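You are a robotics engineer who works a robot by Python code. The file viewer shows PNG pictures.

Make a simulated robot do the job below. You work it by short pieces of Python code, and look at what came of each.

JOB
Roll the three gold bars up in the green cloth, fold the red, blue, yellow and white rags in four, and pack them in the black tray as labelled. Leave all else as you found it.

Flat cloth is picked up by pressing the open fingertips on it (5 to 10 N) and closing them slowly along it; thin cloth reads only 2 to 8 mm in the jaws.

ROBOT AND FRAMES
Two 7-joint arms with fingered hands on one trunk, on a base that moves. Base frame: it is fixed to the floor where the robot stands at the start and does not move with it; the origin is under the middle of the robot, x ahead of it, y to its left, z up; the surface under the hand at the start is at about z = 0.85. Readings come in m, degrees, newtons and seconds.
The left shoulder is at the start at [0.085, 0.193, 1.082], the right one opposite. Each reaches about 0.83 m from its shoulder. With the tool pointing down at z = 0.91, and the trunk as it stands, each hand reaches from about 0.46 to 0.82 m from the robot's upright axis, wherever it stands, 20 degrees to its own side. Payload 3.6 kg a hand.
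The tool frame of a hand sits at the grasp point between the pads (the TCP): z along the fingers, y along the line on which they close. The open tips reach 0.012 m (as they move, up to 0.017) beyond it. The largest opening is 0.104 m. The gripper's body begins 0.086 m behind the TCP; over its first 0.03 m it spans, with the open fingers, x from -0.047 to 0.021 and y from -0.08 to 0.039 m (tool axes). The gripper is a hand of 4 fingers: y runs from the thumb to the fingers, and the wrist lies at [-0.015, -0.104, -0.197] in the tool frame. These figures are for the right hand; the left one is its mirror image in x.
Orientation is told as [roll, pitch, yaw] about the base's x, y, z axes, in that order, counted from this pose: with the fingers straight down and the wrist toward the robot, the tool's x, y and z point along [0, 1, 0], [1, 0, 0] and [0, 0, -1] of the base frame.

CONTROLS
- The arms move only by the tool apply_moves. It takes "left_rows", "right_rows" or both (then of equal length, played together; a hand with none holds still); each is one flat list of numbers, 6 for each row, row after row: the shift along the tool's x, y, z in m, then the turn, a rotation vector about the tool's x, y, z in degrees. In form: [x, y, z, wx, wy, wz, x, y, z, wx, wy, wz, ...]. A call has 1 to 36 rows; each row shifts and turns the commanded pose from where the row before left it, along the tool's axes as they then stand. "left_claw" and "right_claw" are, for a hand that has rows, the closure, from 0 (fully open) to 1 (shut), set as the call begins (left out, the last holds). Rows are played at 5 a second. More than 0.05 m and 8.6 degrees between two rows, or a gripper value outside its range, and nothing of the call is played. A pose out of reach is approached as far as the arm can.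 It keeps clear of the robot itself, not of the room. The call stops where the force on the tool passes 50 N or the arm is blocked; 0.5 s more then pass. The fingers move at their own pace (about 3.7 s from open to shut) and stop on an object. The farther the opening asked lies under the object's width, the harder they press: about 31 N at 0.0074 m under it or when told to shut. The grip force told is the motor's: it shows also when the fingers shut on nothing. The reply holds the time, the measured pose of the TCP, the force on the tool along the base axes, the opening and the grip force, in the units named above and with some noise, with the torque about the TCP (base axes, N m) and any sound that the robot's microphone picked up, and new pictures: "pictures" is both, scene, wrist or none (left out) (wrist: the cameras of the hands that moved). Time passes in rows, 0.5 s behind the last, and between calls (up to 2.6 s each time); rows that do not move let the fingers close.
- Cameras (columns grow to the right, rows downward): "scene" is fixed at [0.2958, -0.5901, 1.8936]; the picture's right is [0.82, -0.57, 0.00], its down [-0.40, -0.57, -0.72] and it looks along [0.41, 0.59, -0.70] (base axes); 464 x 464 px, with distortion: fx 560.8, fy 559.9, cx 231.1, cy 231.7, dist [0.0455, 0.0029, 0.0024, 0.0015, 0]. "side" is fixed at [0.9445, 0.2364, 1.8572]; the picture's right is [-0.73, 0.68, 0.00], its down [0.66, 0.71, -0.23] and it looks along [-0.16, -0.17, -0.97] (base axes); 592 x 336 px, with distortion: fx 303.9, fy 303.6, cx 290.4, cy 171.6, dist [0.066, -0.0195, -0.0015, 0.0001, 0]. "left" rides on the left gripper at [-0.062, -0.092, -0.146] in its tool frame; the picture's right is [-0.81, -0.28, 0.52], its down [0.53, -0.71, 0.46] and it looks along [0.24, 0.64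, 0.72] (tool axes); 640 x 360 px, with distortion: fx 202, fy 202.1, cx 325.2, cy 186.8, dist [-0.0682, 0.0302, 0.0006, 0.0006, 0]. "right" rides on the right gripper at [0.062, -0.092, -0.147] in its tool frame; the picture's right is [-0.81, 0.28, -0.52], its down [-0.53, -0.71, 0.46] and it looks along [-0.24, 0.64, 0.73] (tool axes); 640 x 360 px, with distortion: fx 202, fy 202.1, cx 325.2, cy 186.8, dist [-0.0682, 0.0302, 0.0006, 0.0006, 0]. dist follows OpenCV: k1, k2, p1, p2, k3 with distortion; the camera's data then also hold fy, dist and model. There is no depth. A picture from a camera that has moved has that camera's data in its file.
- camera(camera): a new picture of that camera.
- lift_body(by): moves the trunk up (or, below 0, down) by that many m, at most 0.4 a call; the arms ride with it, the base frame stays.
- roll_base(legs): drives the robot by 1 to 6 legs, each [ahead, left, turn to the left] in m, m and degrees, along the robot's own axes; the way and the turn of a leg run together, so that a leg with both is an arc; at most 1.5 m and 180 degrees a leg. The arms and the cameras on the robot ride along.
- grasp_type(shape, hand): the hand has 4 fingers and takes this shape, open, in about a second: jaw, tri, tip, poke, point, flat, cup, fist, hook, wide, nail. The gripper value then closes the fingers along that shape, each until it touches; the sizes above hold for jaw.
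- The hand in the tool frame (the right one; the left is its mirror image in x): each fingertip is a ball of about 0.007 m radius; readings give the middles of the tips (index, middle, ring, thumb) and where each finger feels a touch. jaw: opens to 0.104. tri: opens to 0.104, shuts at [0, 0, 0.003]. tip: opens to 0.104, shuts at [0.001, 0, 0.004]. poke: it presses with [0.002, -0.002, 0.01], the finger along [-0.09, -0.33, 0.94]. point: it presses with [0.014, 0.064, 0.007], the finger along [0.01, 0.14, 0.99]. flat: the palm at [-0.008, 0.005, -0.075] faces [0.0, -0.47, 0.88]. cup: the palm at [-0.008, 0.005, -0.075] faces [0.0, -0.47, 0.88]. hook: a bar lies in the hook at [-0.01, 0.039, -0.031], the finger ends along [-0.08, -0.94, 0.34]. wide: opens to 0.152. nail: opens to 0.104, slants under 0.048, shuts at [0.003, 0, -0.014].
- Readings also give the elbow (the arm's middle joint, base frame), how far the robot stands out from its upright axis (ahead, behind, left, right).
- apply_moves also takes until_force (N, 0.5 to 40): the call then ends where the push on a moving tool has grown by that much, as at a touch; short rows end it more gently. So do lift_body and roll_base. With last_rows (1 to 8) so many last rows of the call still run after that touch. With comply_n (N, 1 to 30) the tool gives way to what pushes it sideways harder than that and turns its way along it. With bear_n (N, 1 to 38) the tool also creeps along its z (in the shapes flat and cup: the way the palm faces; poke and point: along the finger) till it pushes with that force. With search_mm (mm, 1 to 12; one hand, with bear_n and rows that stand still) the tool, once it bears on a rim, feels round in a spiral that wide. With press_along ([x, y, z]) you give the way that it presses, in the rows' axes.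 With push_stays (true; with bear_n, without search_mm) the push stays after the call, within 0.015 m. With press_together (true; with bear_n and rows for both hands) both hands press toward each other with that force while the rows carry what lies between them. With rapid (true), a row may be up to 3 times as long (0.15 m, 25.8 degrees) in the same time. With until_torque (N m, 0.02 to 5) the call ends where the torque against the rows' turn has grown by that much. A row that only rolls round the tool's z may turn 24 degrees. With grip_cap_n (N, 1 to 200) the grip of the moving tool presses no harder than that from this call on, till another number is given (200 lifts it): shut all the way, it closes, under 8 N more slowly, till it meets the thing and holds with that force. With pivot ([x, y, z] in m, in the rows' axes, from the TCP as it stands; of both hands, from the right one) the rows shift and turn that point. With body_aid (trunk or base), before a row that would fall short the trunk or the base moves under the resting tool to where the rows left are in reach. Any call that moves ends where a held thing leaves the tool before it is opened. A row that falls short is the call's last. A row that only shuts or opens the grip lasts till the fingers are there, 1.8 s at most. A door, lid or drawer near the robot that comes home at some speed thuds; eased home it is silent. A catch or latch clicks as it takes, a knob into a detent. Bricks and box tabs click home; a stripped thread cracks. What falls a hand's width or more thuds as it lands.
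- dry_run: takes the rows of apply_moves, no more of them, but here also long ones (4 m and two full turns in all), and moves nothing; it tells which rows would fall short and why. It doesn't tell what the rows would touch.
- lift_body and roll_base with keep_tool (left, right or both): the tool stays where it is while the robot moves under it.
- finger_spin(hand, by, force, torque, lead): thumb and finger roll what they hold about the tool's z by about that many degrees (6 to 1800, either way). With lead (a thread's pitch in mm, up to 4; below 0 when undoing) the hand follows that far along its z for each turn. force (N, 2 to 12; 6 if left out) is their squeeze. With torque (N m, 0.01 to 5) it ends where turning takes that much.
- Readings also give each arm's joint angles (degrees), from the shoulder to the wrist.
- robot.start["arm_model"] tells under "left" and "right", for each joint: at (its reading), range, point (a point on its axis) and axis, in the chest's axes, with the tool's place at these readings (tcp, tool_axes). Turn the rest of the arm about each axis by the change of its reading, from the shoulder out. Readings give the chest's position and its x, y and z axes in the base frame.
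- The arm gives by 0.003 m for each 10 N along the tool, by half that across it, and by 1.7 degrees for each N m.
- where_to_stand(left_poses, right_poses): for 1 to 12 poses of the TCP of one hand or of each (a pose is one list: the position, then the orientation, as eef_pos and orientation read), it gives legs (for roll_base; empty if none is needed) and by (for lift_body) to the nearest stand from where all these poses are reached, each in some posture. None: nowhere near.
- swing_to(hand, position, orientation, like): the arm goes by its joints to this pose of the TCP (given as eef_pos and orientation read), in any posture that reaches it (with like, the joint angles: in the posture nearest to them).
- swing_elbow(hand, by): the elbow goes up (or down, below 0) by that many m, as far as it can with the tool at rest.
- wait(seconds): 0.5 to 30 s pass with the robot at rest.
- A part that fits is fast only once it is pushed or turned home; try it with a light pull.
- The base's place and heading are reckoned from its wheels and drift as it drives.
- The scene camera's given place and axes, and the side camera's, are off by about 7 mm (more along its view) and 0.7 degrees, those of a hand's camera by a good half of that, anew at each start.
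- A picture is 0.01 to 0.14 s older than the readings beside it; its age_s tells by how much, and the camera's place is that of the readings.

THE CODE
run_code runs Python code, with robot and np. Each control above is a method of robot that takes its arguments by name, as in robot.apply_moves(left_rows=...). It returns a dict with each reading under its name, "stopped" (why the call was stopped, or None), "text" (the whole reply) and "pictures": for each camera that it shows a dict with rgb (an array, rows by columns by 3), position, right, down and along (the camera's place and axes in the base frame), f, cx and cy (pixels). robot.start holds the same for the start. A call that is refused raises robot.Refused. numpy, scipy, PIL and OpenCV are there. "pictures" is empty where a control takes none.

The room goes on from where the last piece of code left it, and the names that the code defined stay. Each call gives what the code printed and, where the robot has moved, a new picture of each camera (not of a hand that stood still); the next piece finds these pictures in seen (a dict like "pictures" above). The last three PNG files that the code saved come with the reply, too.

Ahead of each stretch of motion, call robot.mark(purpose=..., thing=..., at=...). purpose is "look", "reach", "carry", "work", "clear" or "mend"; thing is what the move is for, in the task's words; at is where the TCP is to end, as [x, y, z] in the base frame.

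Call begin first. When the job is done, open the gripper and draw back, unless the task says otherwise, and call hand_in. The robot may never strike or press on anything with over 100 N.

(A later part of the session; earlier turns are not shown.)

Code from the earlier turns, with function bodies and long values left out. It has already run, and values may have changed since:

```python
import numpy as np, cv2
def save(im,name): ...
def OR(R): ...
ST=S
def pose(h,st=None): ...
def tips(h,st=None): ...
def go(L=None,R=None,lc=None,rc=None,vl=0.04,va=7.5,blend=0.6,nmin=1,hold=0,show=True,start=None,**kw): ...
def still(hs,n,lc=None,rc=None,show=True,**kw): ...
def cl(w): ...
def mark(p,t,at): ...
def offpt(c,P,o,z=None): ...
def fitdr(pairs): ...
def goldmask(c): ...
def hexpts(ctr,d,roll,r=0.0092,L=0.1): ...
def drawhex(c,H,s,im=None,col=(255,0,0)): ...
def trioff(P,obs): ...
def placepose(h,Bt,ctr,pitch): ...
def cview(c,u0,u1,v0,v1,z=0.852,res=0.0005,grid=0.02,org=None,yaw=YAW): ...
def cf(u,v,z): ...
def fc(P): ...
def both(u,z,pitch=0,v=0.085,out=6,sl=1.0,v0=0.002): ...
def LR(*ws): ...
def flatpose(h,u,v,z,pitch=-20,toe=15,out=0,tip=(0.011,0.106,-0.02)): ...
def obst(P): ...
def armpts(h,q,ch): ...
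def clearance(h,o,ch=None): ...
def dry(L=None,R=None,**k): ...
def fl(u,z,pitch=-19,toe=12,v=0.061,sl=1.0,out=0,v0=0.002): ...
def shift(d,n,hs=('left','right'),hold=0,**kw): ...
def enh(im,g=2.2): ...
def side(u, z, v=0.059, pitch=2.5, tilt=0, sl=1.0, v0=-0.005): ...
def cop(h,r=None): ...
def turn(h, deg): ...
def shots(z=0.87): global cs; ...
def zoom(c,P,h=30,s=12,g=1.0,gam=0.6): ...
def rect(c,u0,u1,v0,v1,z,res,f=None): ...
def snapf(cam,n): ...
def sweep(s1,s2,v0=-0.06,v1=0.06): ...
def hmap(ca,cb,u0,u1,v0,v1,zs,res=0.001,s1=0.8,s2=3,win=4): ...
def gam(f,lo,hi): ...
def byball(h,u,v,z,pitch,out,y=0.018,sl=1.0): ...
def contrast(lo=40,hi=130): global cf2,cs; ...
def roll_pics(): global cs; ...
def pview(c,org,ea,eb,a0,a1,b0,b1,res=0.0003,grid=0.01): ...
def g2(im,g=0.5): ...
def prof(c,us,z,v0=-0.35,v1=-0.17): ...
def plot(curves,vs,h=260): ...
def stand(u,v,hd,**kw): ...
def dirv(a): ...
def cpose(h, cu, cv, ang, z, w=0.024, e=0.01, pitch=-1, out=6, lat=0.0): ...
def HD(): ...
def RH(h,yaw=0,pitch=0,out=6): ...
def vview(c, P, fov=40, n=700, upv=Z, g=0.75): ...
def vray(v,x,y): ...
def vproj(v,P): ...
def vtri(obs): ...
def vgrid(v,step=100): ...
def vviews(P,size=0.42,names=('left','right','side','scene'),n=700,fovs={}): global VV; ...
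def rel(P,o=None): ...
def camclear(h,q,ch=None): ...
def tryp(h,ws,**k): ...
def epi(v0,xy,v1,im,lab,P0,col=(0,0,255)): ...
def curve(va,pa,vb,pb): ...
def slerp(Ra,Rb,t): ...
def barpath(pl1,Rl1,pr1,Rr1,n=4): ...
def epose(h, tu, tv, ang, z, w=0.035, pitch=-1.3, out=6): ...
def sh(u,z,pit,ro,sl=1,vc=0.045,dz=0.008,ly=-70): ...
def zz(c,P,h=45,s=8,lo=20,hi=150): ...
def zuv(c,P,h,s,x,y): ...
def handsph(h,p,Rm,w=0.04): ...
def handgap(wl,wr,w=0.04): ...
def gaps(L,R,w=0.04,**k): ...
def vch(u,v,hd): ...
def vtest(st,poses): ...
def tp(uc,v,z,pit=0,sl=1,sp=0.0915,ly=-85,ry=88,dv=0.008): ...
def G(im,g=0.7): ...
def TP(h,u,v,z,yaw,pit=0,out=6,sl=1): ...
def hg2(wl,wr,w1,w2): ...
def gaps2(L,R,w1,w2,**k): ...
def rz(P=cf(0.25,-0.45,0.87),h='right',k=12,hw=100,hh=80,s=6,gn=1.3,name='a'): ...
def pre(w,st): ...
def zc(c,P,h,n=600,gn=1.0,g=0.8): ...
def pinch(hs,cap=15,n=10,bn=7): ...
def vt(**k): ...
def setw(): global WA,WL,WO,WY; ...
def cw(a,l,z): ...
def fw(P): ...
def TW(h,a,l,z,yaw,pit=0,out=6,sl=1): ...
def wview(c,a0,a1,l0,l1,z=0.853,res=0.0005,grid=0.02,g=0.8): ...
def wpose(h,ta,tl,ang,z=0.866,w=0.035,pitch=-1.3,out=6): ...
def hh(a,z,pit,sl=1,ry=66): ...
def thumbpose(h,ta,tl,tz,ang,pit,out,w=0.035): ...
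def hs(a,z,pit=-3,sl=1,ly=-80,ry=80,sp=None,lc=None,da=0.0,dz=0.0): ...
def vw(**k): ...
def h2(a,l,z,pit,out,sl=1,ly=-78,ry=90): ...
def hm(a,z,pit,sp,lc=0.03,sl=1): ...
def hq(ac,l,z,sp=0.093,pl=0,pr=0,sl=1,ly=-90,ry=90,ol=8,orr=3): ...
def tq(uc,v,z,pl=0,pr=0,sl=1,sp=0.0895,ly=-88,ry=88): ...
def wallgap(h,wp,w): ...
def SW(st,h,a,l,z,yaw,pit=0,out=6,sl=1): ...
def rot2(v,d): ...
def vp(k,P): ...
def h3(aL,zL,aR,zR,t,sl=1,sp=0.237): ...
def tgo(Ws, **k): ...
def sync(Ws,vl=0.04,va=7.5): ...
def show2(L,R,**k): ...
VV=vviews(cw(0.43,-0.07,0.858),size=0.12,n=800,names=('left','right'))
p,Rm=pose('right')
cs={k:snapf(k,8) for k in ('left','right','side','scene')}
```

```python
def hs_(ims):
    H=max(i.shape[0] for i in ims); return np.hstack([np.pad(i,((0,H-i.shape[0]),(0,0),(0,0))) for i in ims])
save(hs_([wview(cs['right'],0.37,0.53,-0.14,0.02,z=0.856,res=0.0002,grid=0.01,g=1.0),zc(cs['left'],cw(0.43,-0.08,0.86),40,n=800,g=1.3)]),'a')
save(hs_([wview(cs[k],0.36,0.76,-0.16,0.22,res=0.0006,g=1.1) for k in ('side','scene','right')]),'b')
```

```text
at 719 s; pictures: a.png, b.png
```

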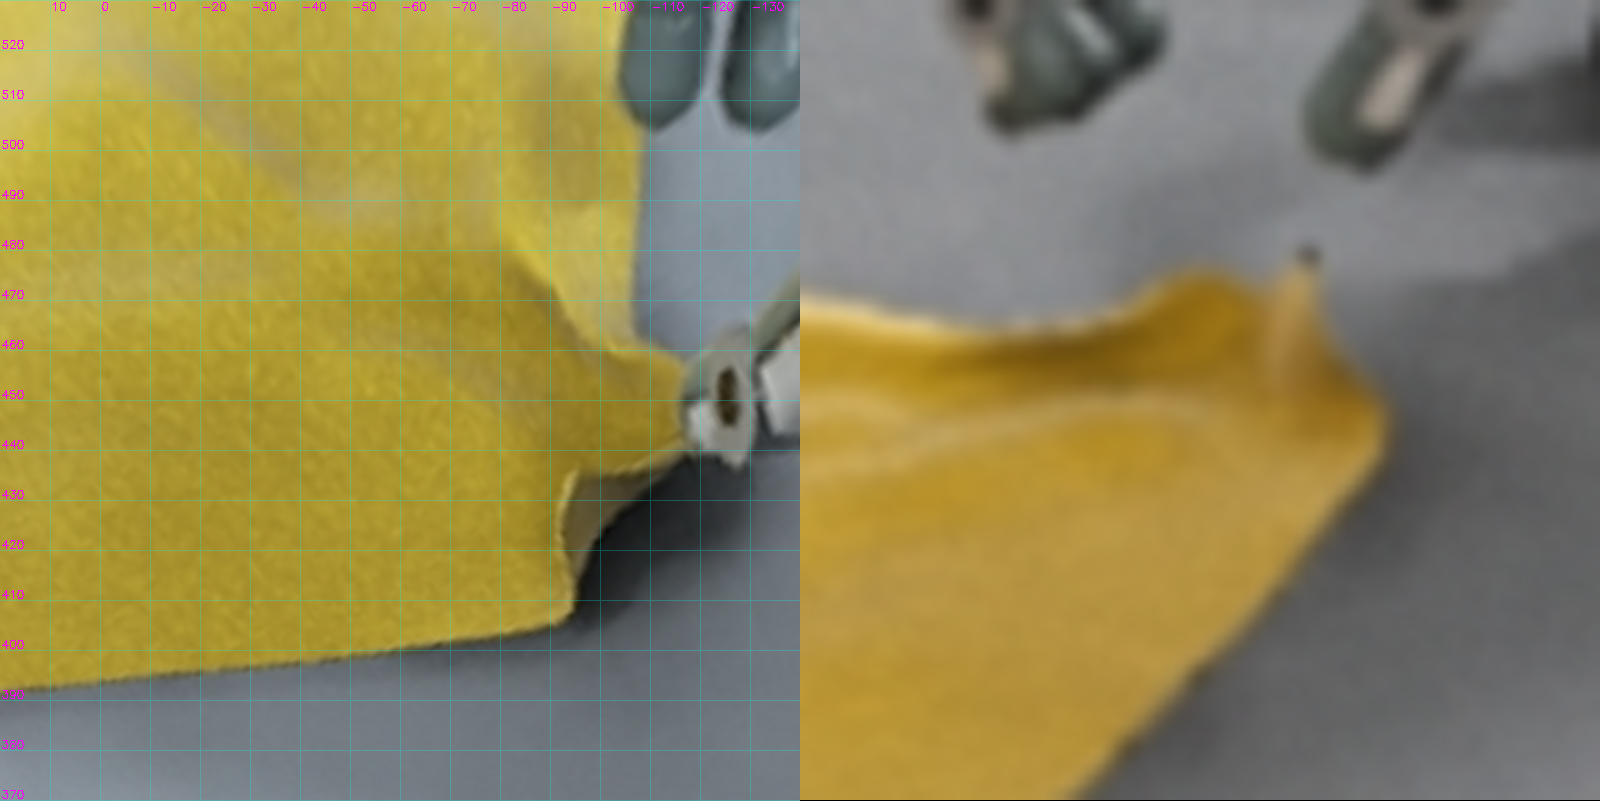

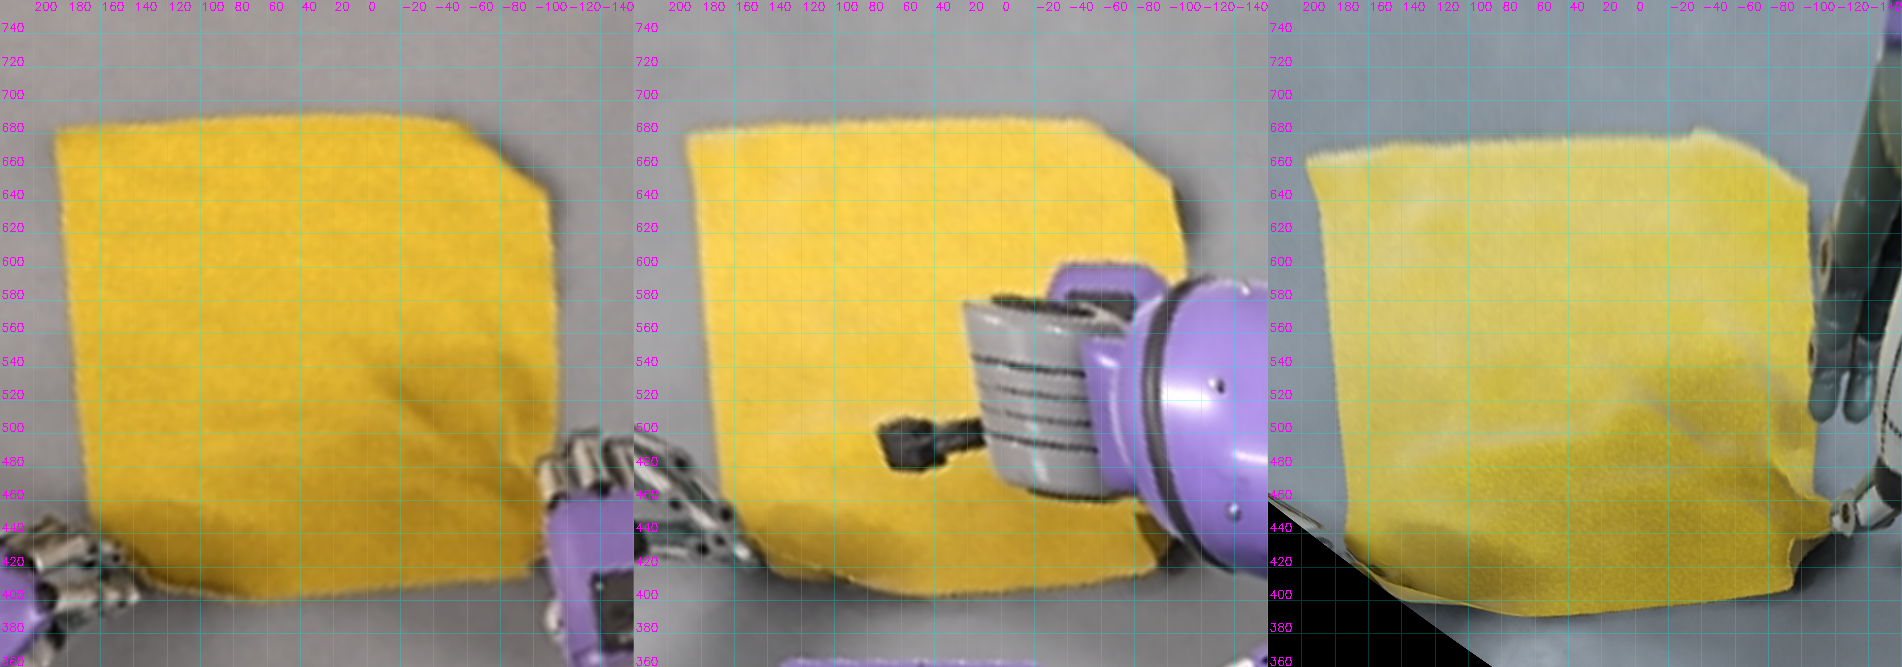

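```python
def tr(a,l,z,sl=1,yaw=12): return TW('right',a,l,z,yaw,-2,5,sl)
W=[tr(0.462,-0.085,0.915),tr(0.464,-0.058,0.90),tr(0.462,-0.056,0.869,0.8)]
W2=[tr(0.442,-0.095,0.8655),tr(0.428,-0.132,0.8655),tr(0.432,-0.142,0.885)]
if dry(R=W+W2,vl=0.015):
    mark('work','yellow rag corner',W2[-1][0])
    go(R=W+W2,vl=0.015,blend=0.4)
    cs={k:snapf(k,8) for k in ('left','right','side','scene')}
    save(hs_([wview(cs['right'],0.37,0.53,-0.14,0.02,z=0.856,res=0.0002,grid=0.01,g=1.0),zc(cs['left'],cw(0.43,-0.08,0.86),40,n=800,g=1.3)]),'a')
```

```text
17 rows: every row is in reach
   right low elbow [ 0.689 -0.196  1.088] end q [102.  66. -92. 138.  37. -64.  73.] err 0.0003 clear (np.float64(0.088), 'bulb', 'tray', 9)
t 722.4 stopped: None
  right [0.715  0.0962 0.8852] [ 5.1 -1.8 34.6] F [-0.7, 0.0, 0.2] w 0.0347 g 0.2 elb [0.646, -0.28, 1.115]
at 722 s; pictures: scene, right, side, a.png
```

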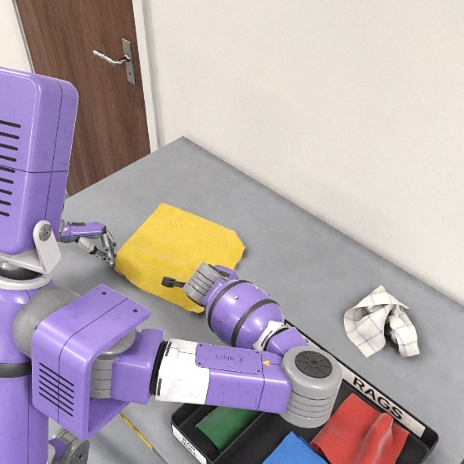

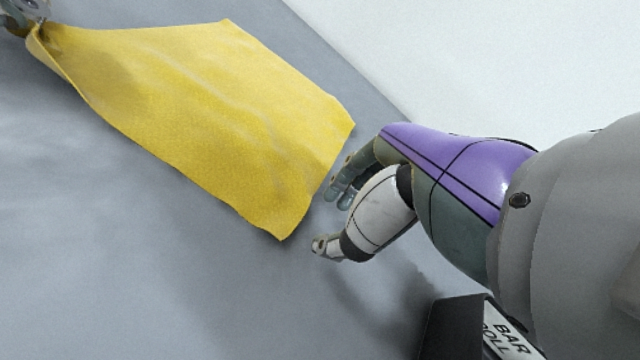

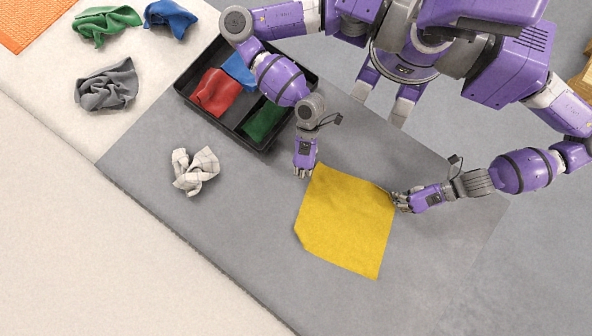

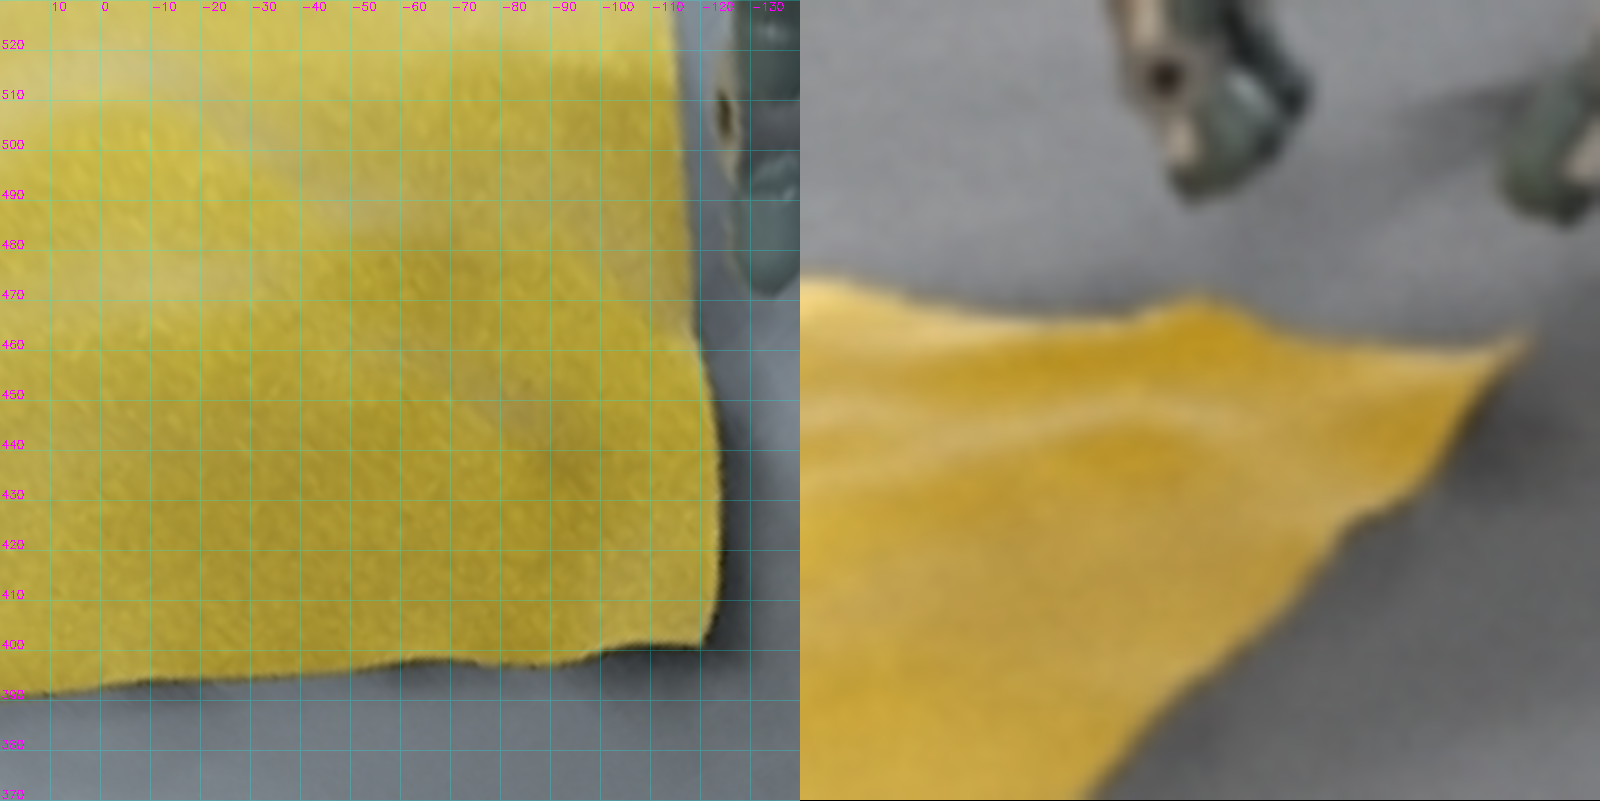

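```python
Wl=[TW('left',0.387,0.156,0.877,-30,-16,27,0.35),TW('left',0.368,0.176,0.878,-38,-16,25,0.6),TW('left',0.372,0.186,0.905,-38,-14,22)]
if dry(L=Wl,vl=0.015):
    mark('clear','yellow rag',Wl[-1][0])
    go(L=Wl,vl=0.015,lc=cl(0.035),blend=0.4)
    cs={k:snapf(k,8) for k in ('left','right','side','scene')}
    save(hs_([wview(cs[k],0.36,0.72,-0.15,0.22,res=0.0006,g=1.1) for k in ('side','right','left')]),'b')
```

```text
12 rows: every row is in reach
   left low elbow [0.172 0.562 1.084] end q [ 39.  92. -36. 132. 115. -20. -22.] err 0.0003 clear (np.float64(0.088), 'j7', 'table', 1)
t 724.9 stopped: None
  left [0.5323 0.3754 0.9049] [-21.9 -14.2 -15.4] F [0.0, 0.6, -0.7] w 0.0366 g 0.0 elb [0.157, 0.567, 1.161]
at 725 s; pictures: scene, left, side, b.png
```

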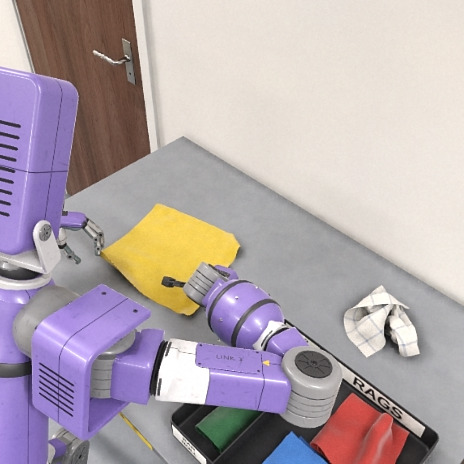

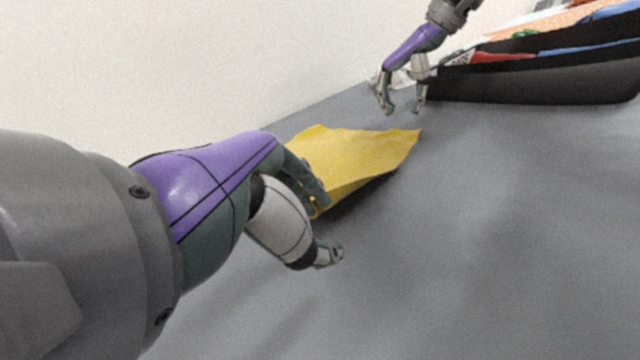

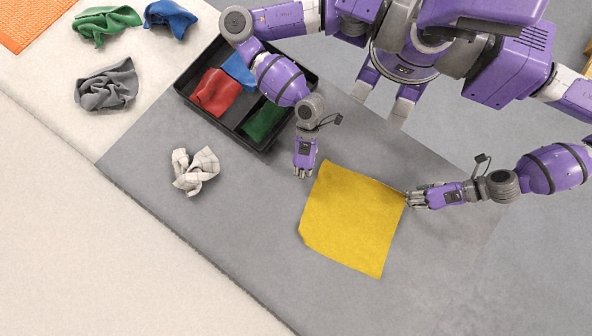

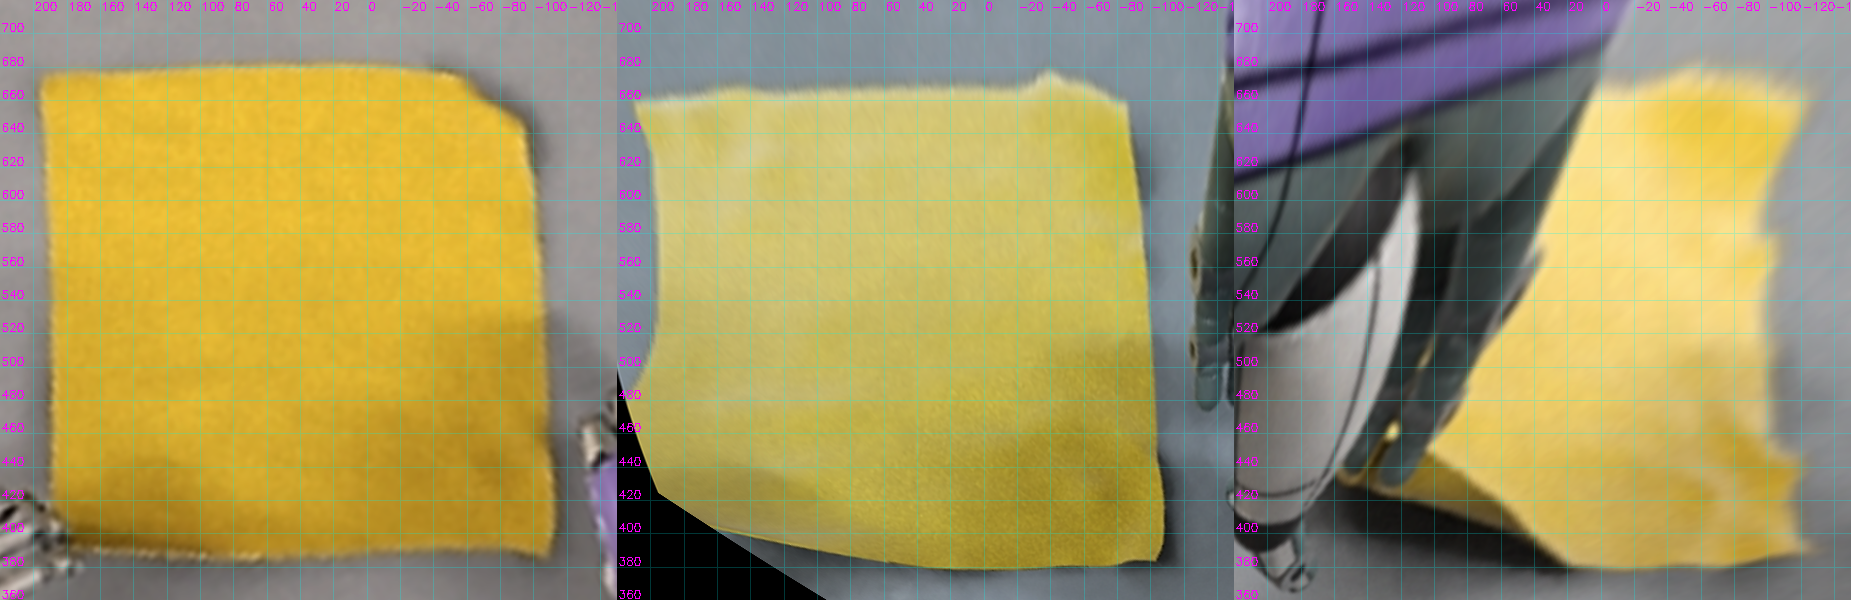

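```python
P=tips('left')[1]
save(hs_([zc(cs['left'],P,40,n=700,g=0.7),zc(cs['scene'],P,25,n=700,g=0.7),zc(cs['side'],P,20,n=500,g=0.7)]),'a')
print([fw(t).round(3) for t in tips('left')],ST.get('left_touch'),ST['left_fingertips'])
```

```text
[array([0.386, 0.165, 0.909]), array([0.398, 0.177, 0.903]), array([0.409, 0.189, 0.901]), array([0.352, 0.2  , 0.896])] None [[-0.0065, 0.0241, 0.0044], [0.0111, 0.0252, 0.0041], [0.0273, 0.0257, 0.0], [-0.0003, -0.0258, 0.0028]]
at 725 s; pictures: a.png
```

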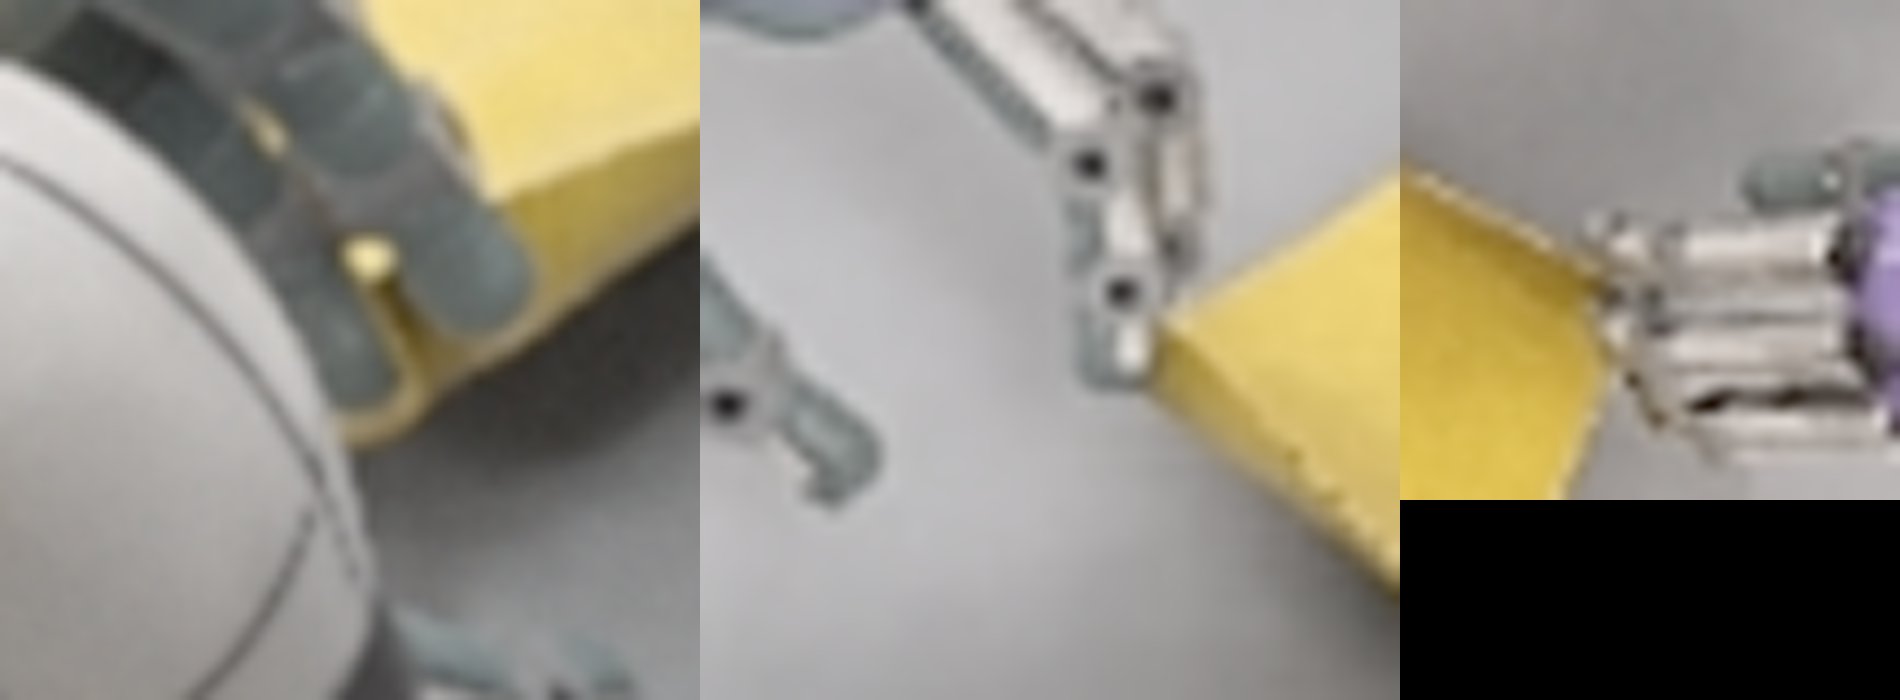

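```python
W=[TW('right',0.48,-0.115,0.905,8,-2,5),TW('right',0.524,-0.082,0.892,4,-1.3,4),TW('right',0.526,-0.080,0.8665,4,-1.3,4,0.7)]
mark('reach','yellow rag, middle of right hem',W[-1][0])
go(R=W,vl=0.025,blend=0.4)
still(('right',),4,bear_n=7,push_stays=True)
p,Rm=pose('left'); d=-0.45*WA+0.89*WL
mark('mend','yellow rag corner',p+0.035*d)
go(L=[(p+0.035*d+[0,0,-0.008],Rm,1)],vl=0.006,blend=0.3,until_force=3.0)
cs={k:snapf(k,6) for k in ('left','right','side','scene')}
P=tips('left')[1]
save(hs_([zc(cs['left'],P,50,n=700,g=0.7),zc(cs['scene'],P,30,n=700,g=0.7)]),'a')
save(hs_([wview(cs[k],0.34,0.72,-0.15,0.24,res=0.0006,g=1.1) for k in ('side','right')]),'b')
```

```text
t 727.1 stopped: None
  right [0.7775 0.1902 0.8665] [ 3.8 -1.5 27.1] F [-0.6, 0.0, 0.3] w 0.0347 g 0.0 elb [0.698, -0.172, 1.091]
t 728.0 stopped: None
  right [0.7774 0.1906 0.8624] [ 3.9 -1.5 27.2] F [-1.0, -1.0, 8.4] w 0.0352 g 0.1 elb [0.697, -0.172, 1.089]
     left_mean force : [-0.01, 0.47, -0.42]
     right_mean force : [-0.76, -0.49, 3.41]
     right_still pressing with : 7
t 730.2 stopped: None
  left [0.5055 0.3978 0.8974] [-21.9 -14.3 -15.4] F [0.1, 0.4, -0.6] w 0.0363 g 0.0 elb [0.144, 0.56, 1.192]
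     right_still pressing with : 7
at 730 s; pictures: scene, right, left, side, a.png, b.png
```

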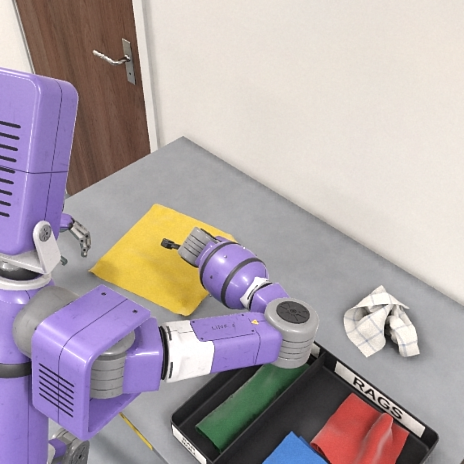

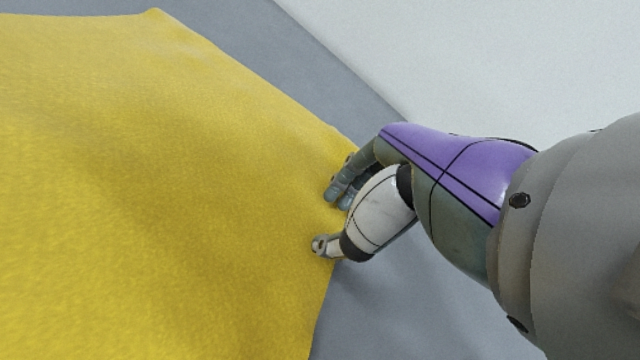

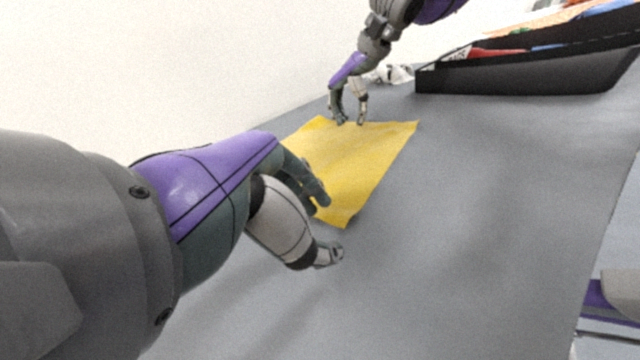

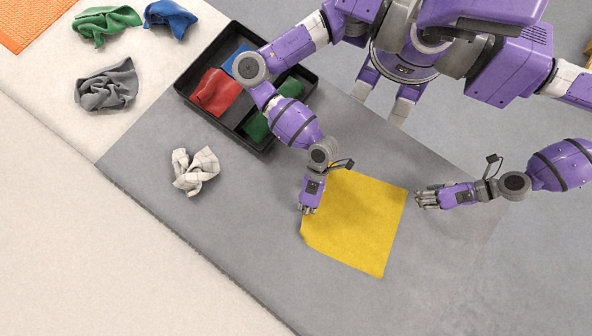

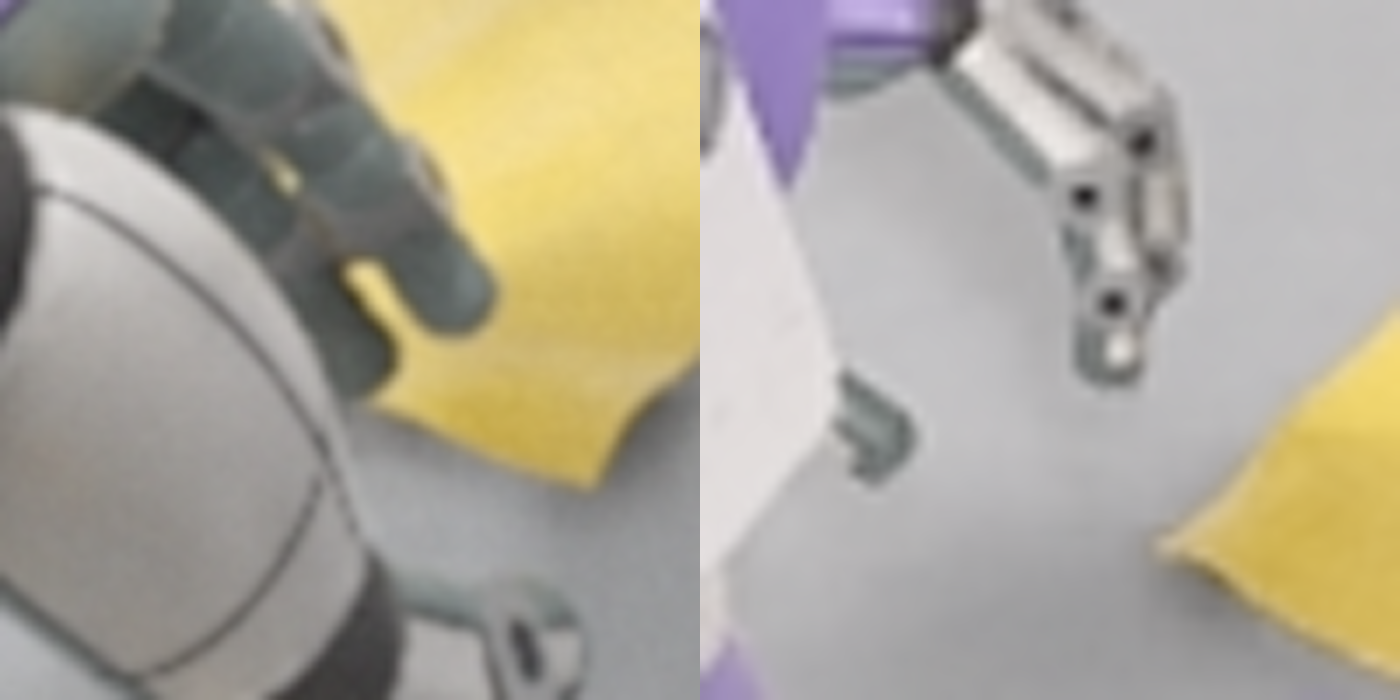

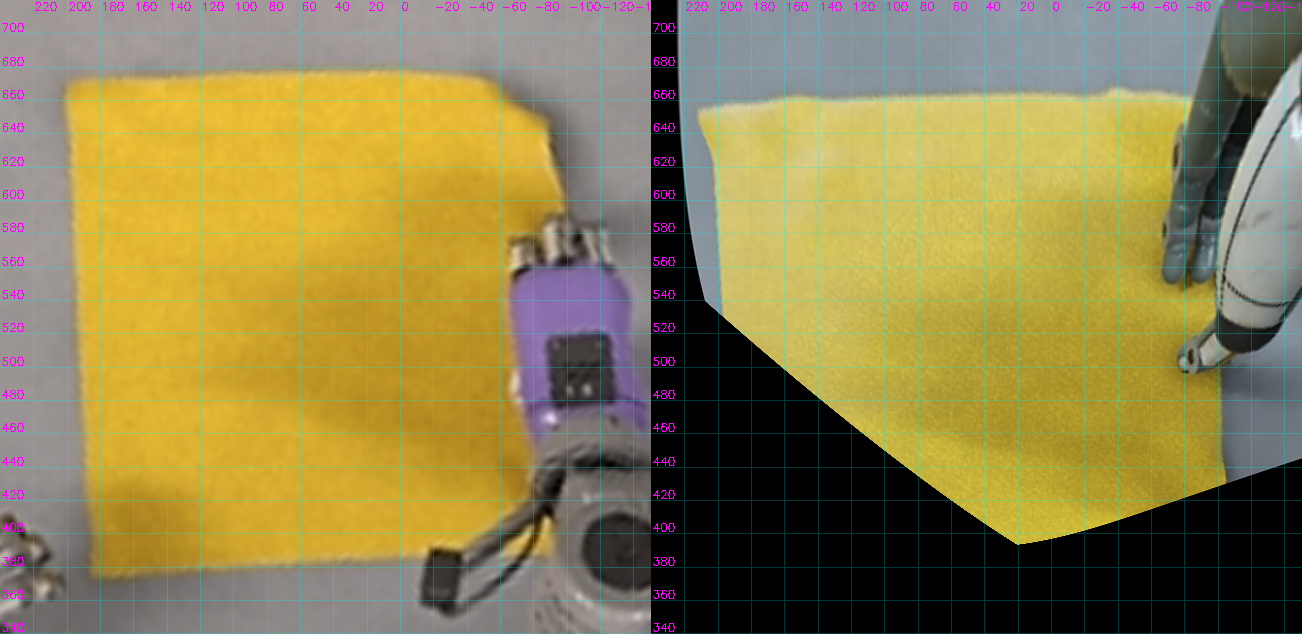

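```python
W=[TW('left',0.385,0.215,0.915,-28,-10,16),TW('left',0.48,0.19,0.905,-2,-2,5),TW('left',0.511,0.180,0.888,3,-1.3,4),TW('left',0.513,0.179,0.8665,3,-1.3,4,0.6)]
if dry(L=W,vl=0.03):
    mark('reach','yellow rag, middle of left hem',W[-1][0])
    go(L=W,vl=0.03,blend=0.4)
    cs={k:snapf(k,4) for k in ('left',)}
    save(wview(cs['left'],0.40,0.70,0.0,0.26,res=0.0004,g=1.1),'a')
```

```text
12 rows: every row is in reach
   left low elbow [0.144 0.56  1.192] end q [-24. 145.   7. 121. 162.  28. -13.] err 0.0203 clear (np.float64(0.105), 'j7', 'table', 11)
t 733.5 stopped: None
  left [0.665  0.4239 0.8656] [-3.7 -0.8 25.8] F [0.0, 0.0, -0.3] w 0.0363 g 0.0 elb [0.306, 0.535, 1.0]
     right_still pressing with : 7
at 733 s; pictures: scene, left, side, a.png
```

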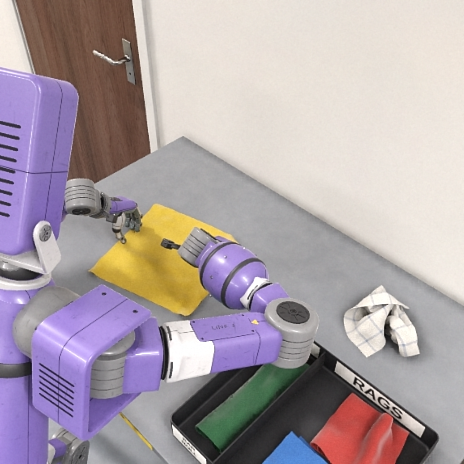

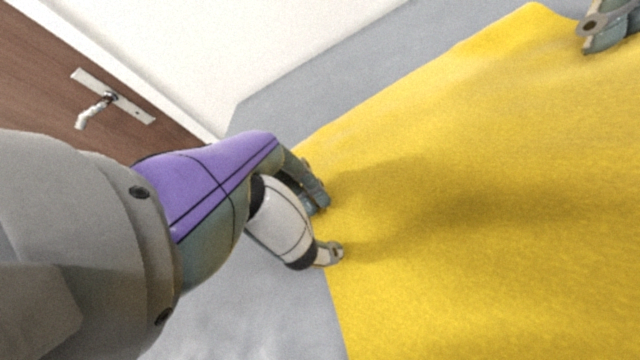

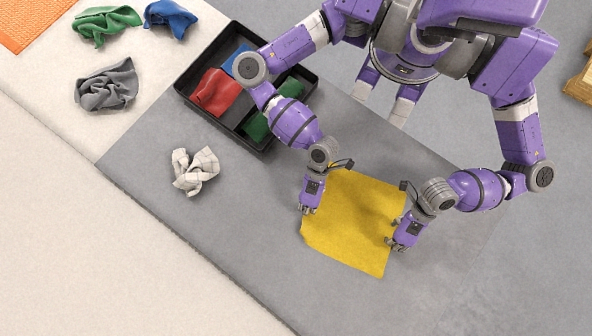

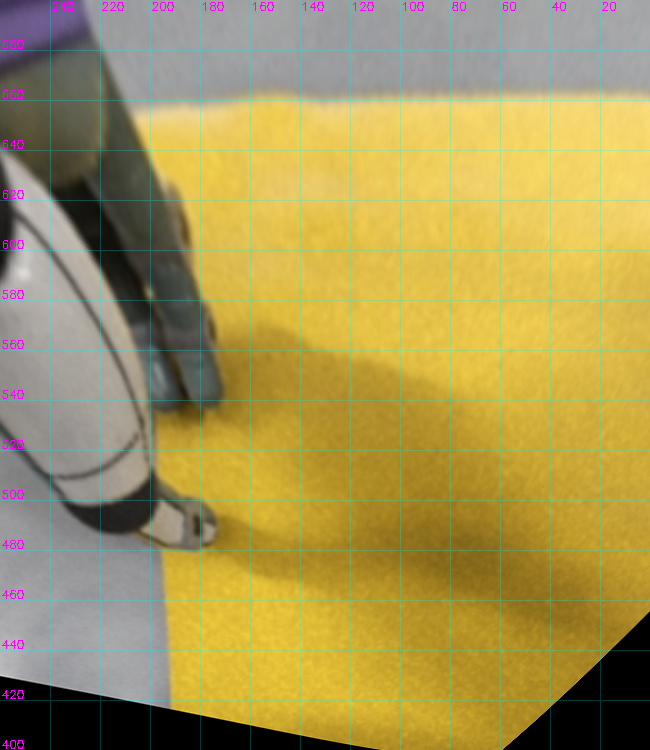

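```python
mark('work','yellow rag, first fold',cw(0.585,0.175,1.03))
pinch(('left','right'))
print(fw(pose('left')[0]),fw(pose('right')[0]))
lc_=0.045
Ws=[(TW('left',0.515,0.178,0.885,2,-1.3,4,0.6),TW('right',0.525,-0.079,0.885,3,-1.3,4,0.6)),hm(0.54,0.96,-2,0.257,lc_),hm(0.575,1.04,-3,0.258,lc_,0.8)]
L,R=sync(Ws,0.025,6)
go(L,R,vl=0.025,va=6)
for i in range(4): snapf('side',3)
cs={k:snapf(k,5) for k in ('left','right','side','scene')}
VV=vviews(cw(0.575,0.045,0.96),size=0.40,n=600)
save(np.vstack([np.hstack([G(vgrid(VV[k]),1.2) for k in ('left','right')]),np.hstack([G(vgrid(VV[k]),1.2) for k in ('scene','side')])]),'b')
```

```text
t 739.2 stopped: None
  left [0.666  0.4238 0.8622] [-3.9 -1.2 25.7] F [0.5, 0.3, 6.9] w 0.0062 g 14.3 elb [0.305, 0.534, 0.998]
  right [0.7769 0.1909 0.8636] [ 3.8 -1.8 27.2] F [-0.7, -0.5, 7.6] w 0.0 g 15.4 elb [0.697, -0.172, 1.088]
     left_mean force : [0.9, -0.35, 7.19]
     right_mean force : [-1.03, -0.23, 7.15]
[0.5137 0.1789 0.8622] [ 0.5257 -0.0788  0.8636]
t 741.9 stopped: None
  left [0.7246 0.443  1.0349] [-3.8 -2.5 23.1] F [-0.1, 0.0, -0.6] w 0.0023 g 15.0 elb [0.396, 0.534, 1.065]
  right [0.8259 0.2047 1.0361] [ 4.  -2.9 22.8] F [-0.9, 0.0, -0.1] w 0.0 g 14.4 elb [0.711, -0.149, 1.17]
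at 744 s; pictures: scene, right, left, side, b.png
```

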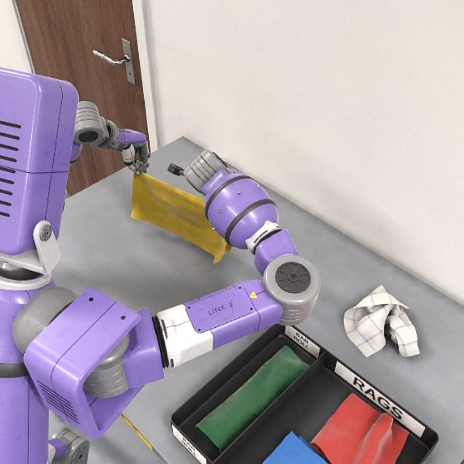

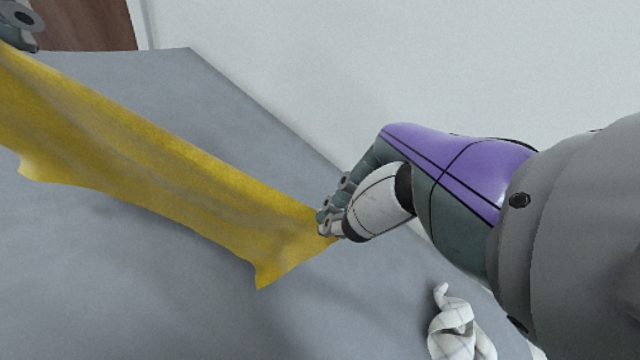

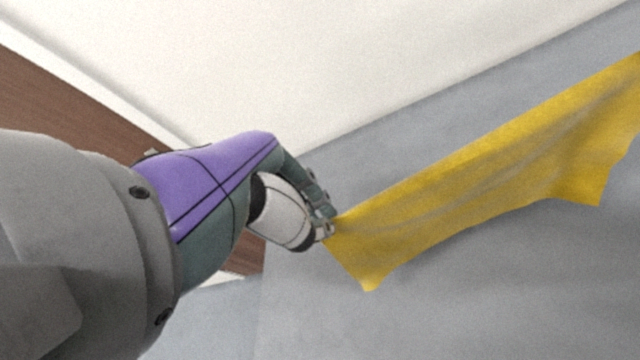

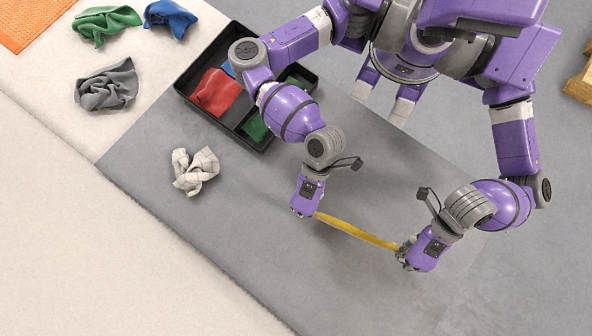

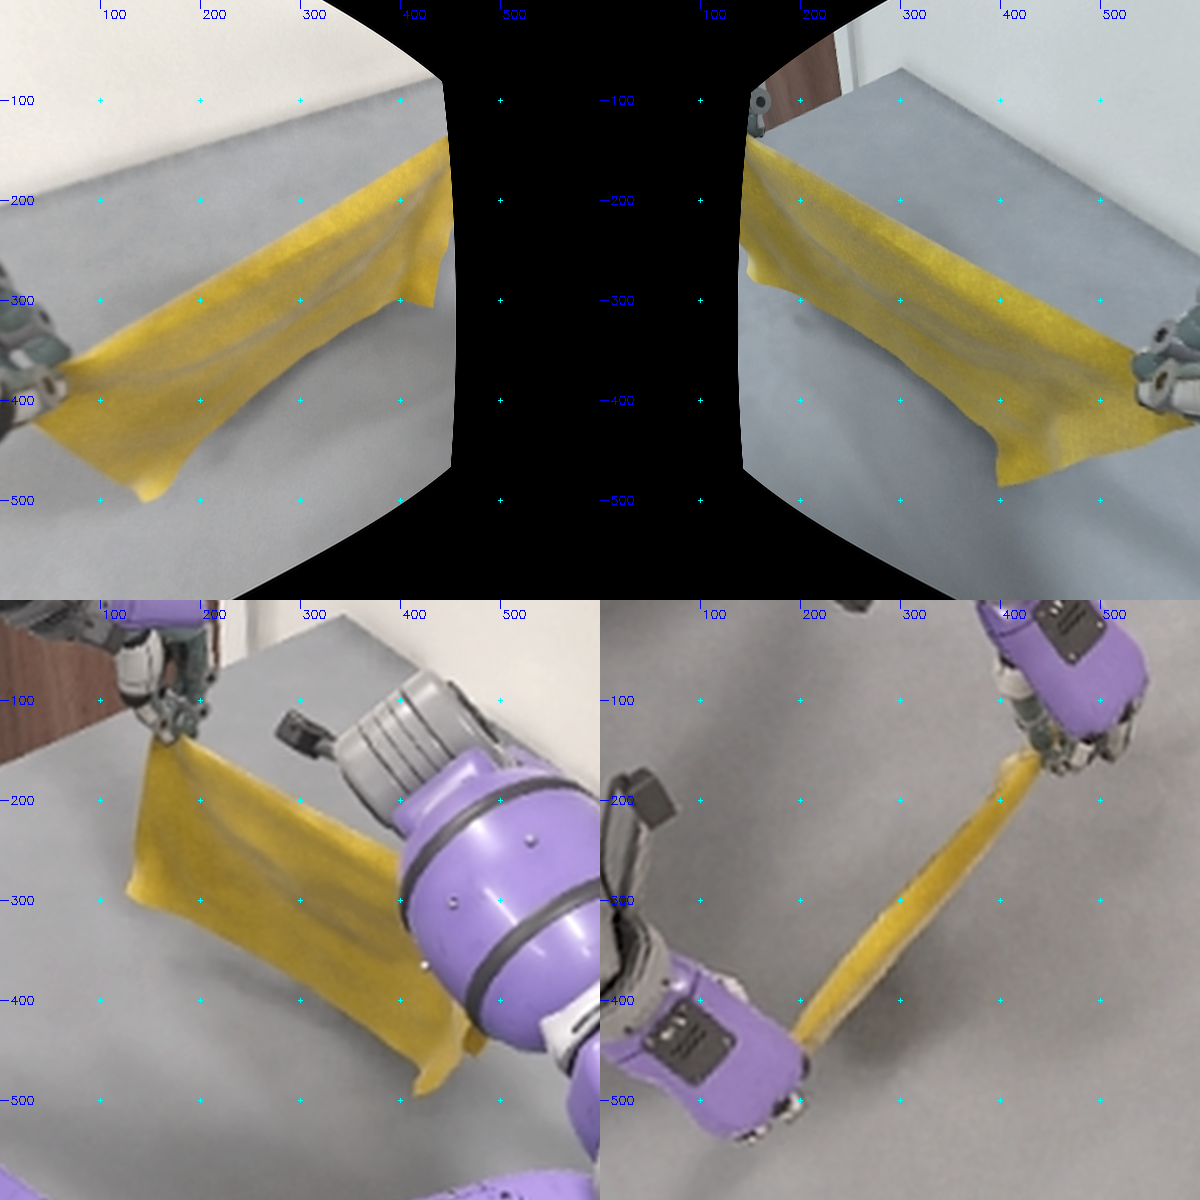

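```python
print('A',vw(left=(148,502),right=(155,280)),vw(left=(148,502),scene=(127-12,293)))
print('C0',vw(left=(433,307),right=(400,485)),vw(right=(400,485),scene=(415-12,495)))
print('kink',vw(left=(400,300),right=(397,440)))
print('mid',[vw(left=(x,y),right=(xx,yy)) for (x,y) in ((300,362),) for (xx,yy) in ((260,335),(280,347),(300,360),(320,377))])
cs={k:snapf(k,10) for k in ('left','right','side','scene')}
save(hs_([zc(cs['scene'],cw(0.575,-0.09,0.91),28,n=700,g=1.1),zc(cs['side'],cw(0.575,0.05,0.93),55,n=900,g=1.1)]),'a')
```

```text
A (array([0.549, 0.203, 0.87 ]), [0.0002, 0.0002]) (array([0.543, 0.192, 0.904]), [0.0025, 0.0025])
C0 (array([ 0.534, -0.075,  0.877]), [0.001, 0.001]) (array([ 0.534, -0.075,  0.886]), [0.0011, 0.0011])
kink (array([ 0.559, -0.058,  0.875]), [0.002, 0.002])
mid [(array([0.551, 0.063, 0.924]), [0.0004, 0.0004]), (array([0.561, 0.056, 0.89 ]), [0.0006, 0.0006]), (array([0.575, 0.046, 0.848]), [0.0014, 0.0014]), (array([0.593, 0.032, 0.785]), [0.0009, 0.0009])]
at 744 s; pictures: a.png
```

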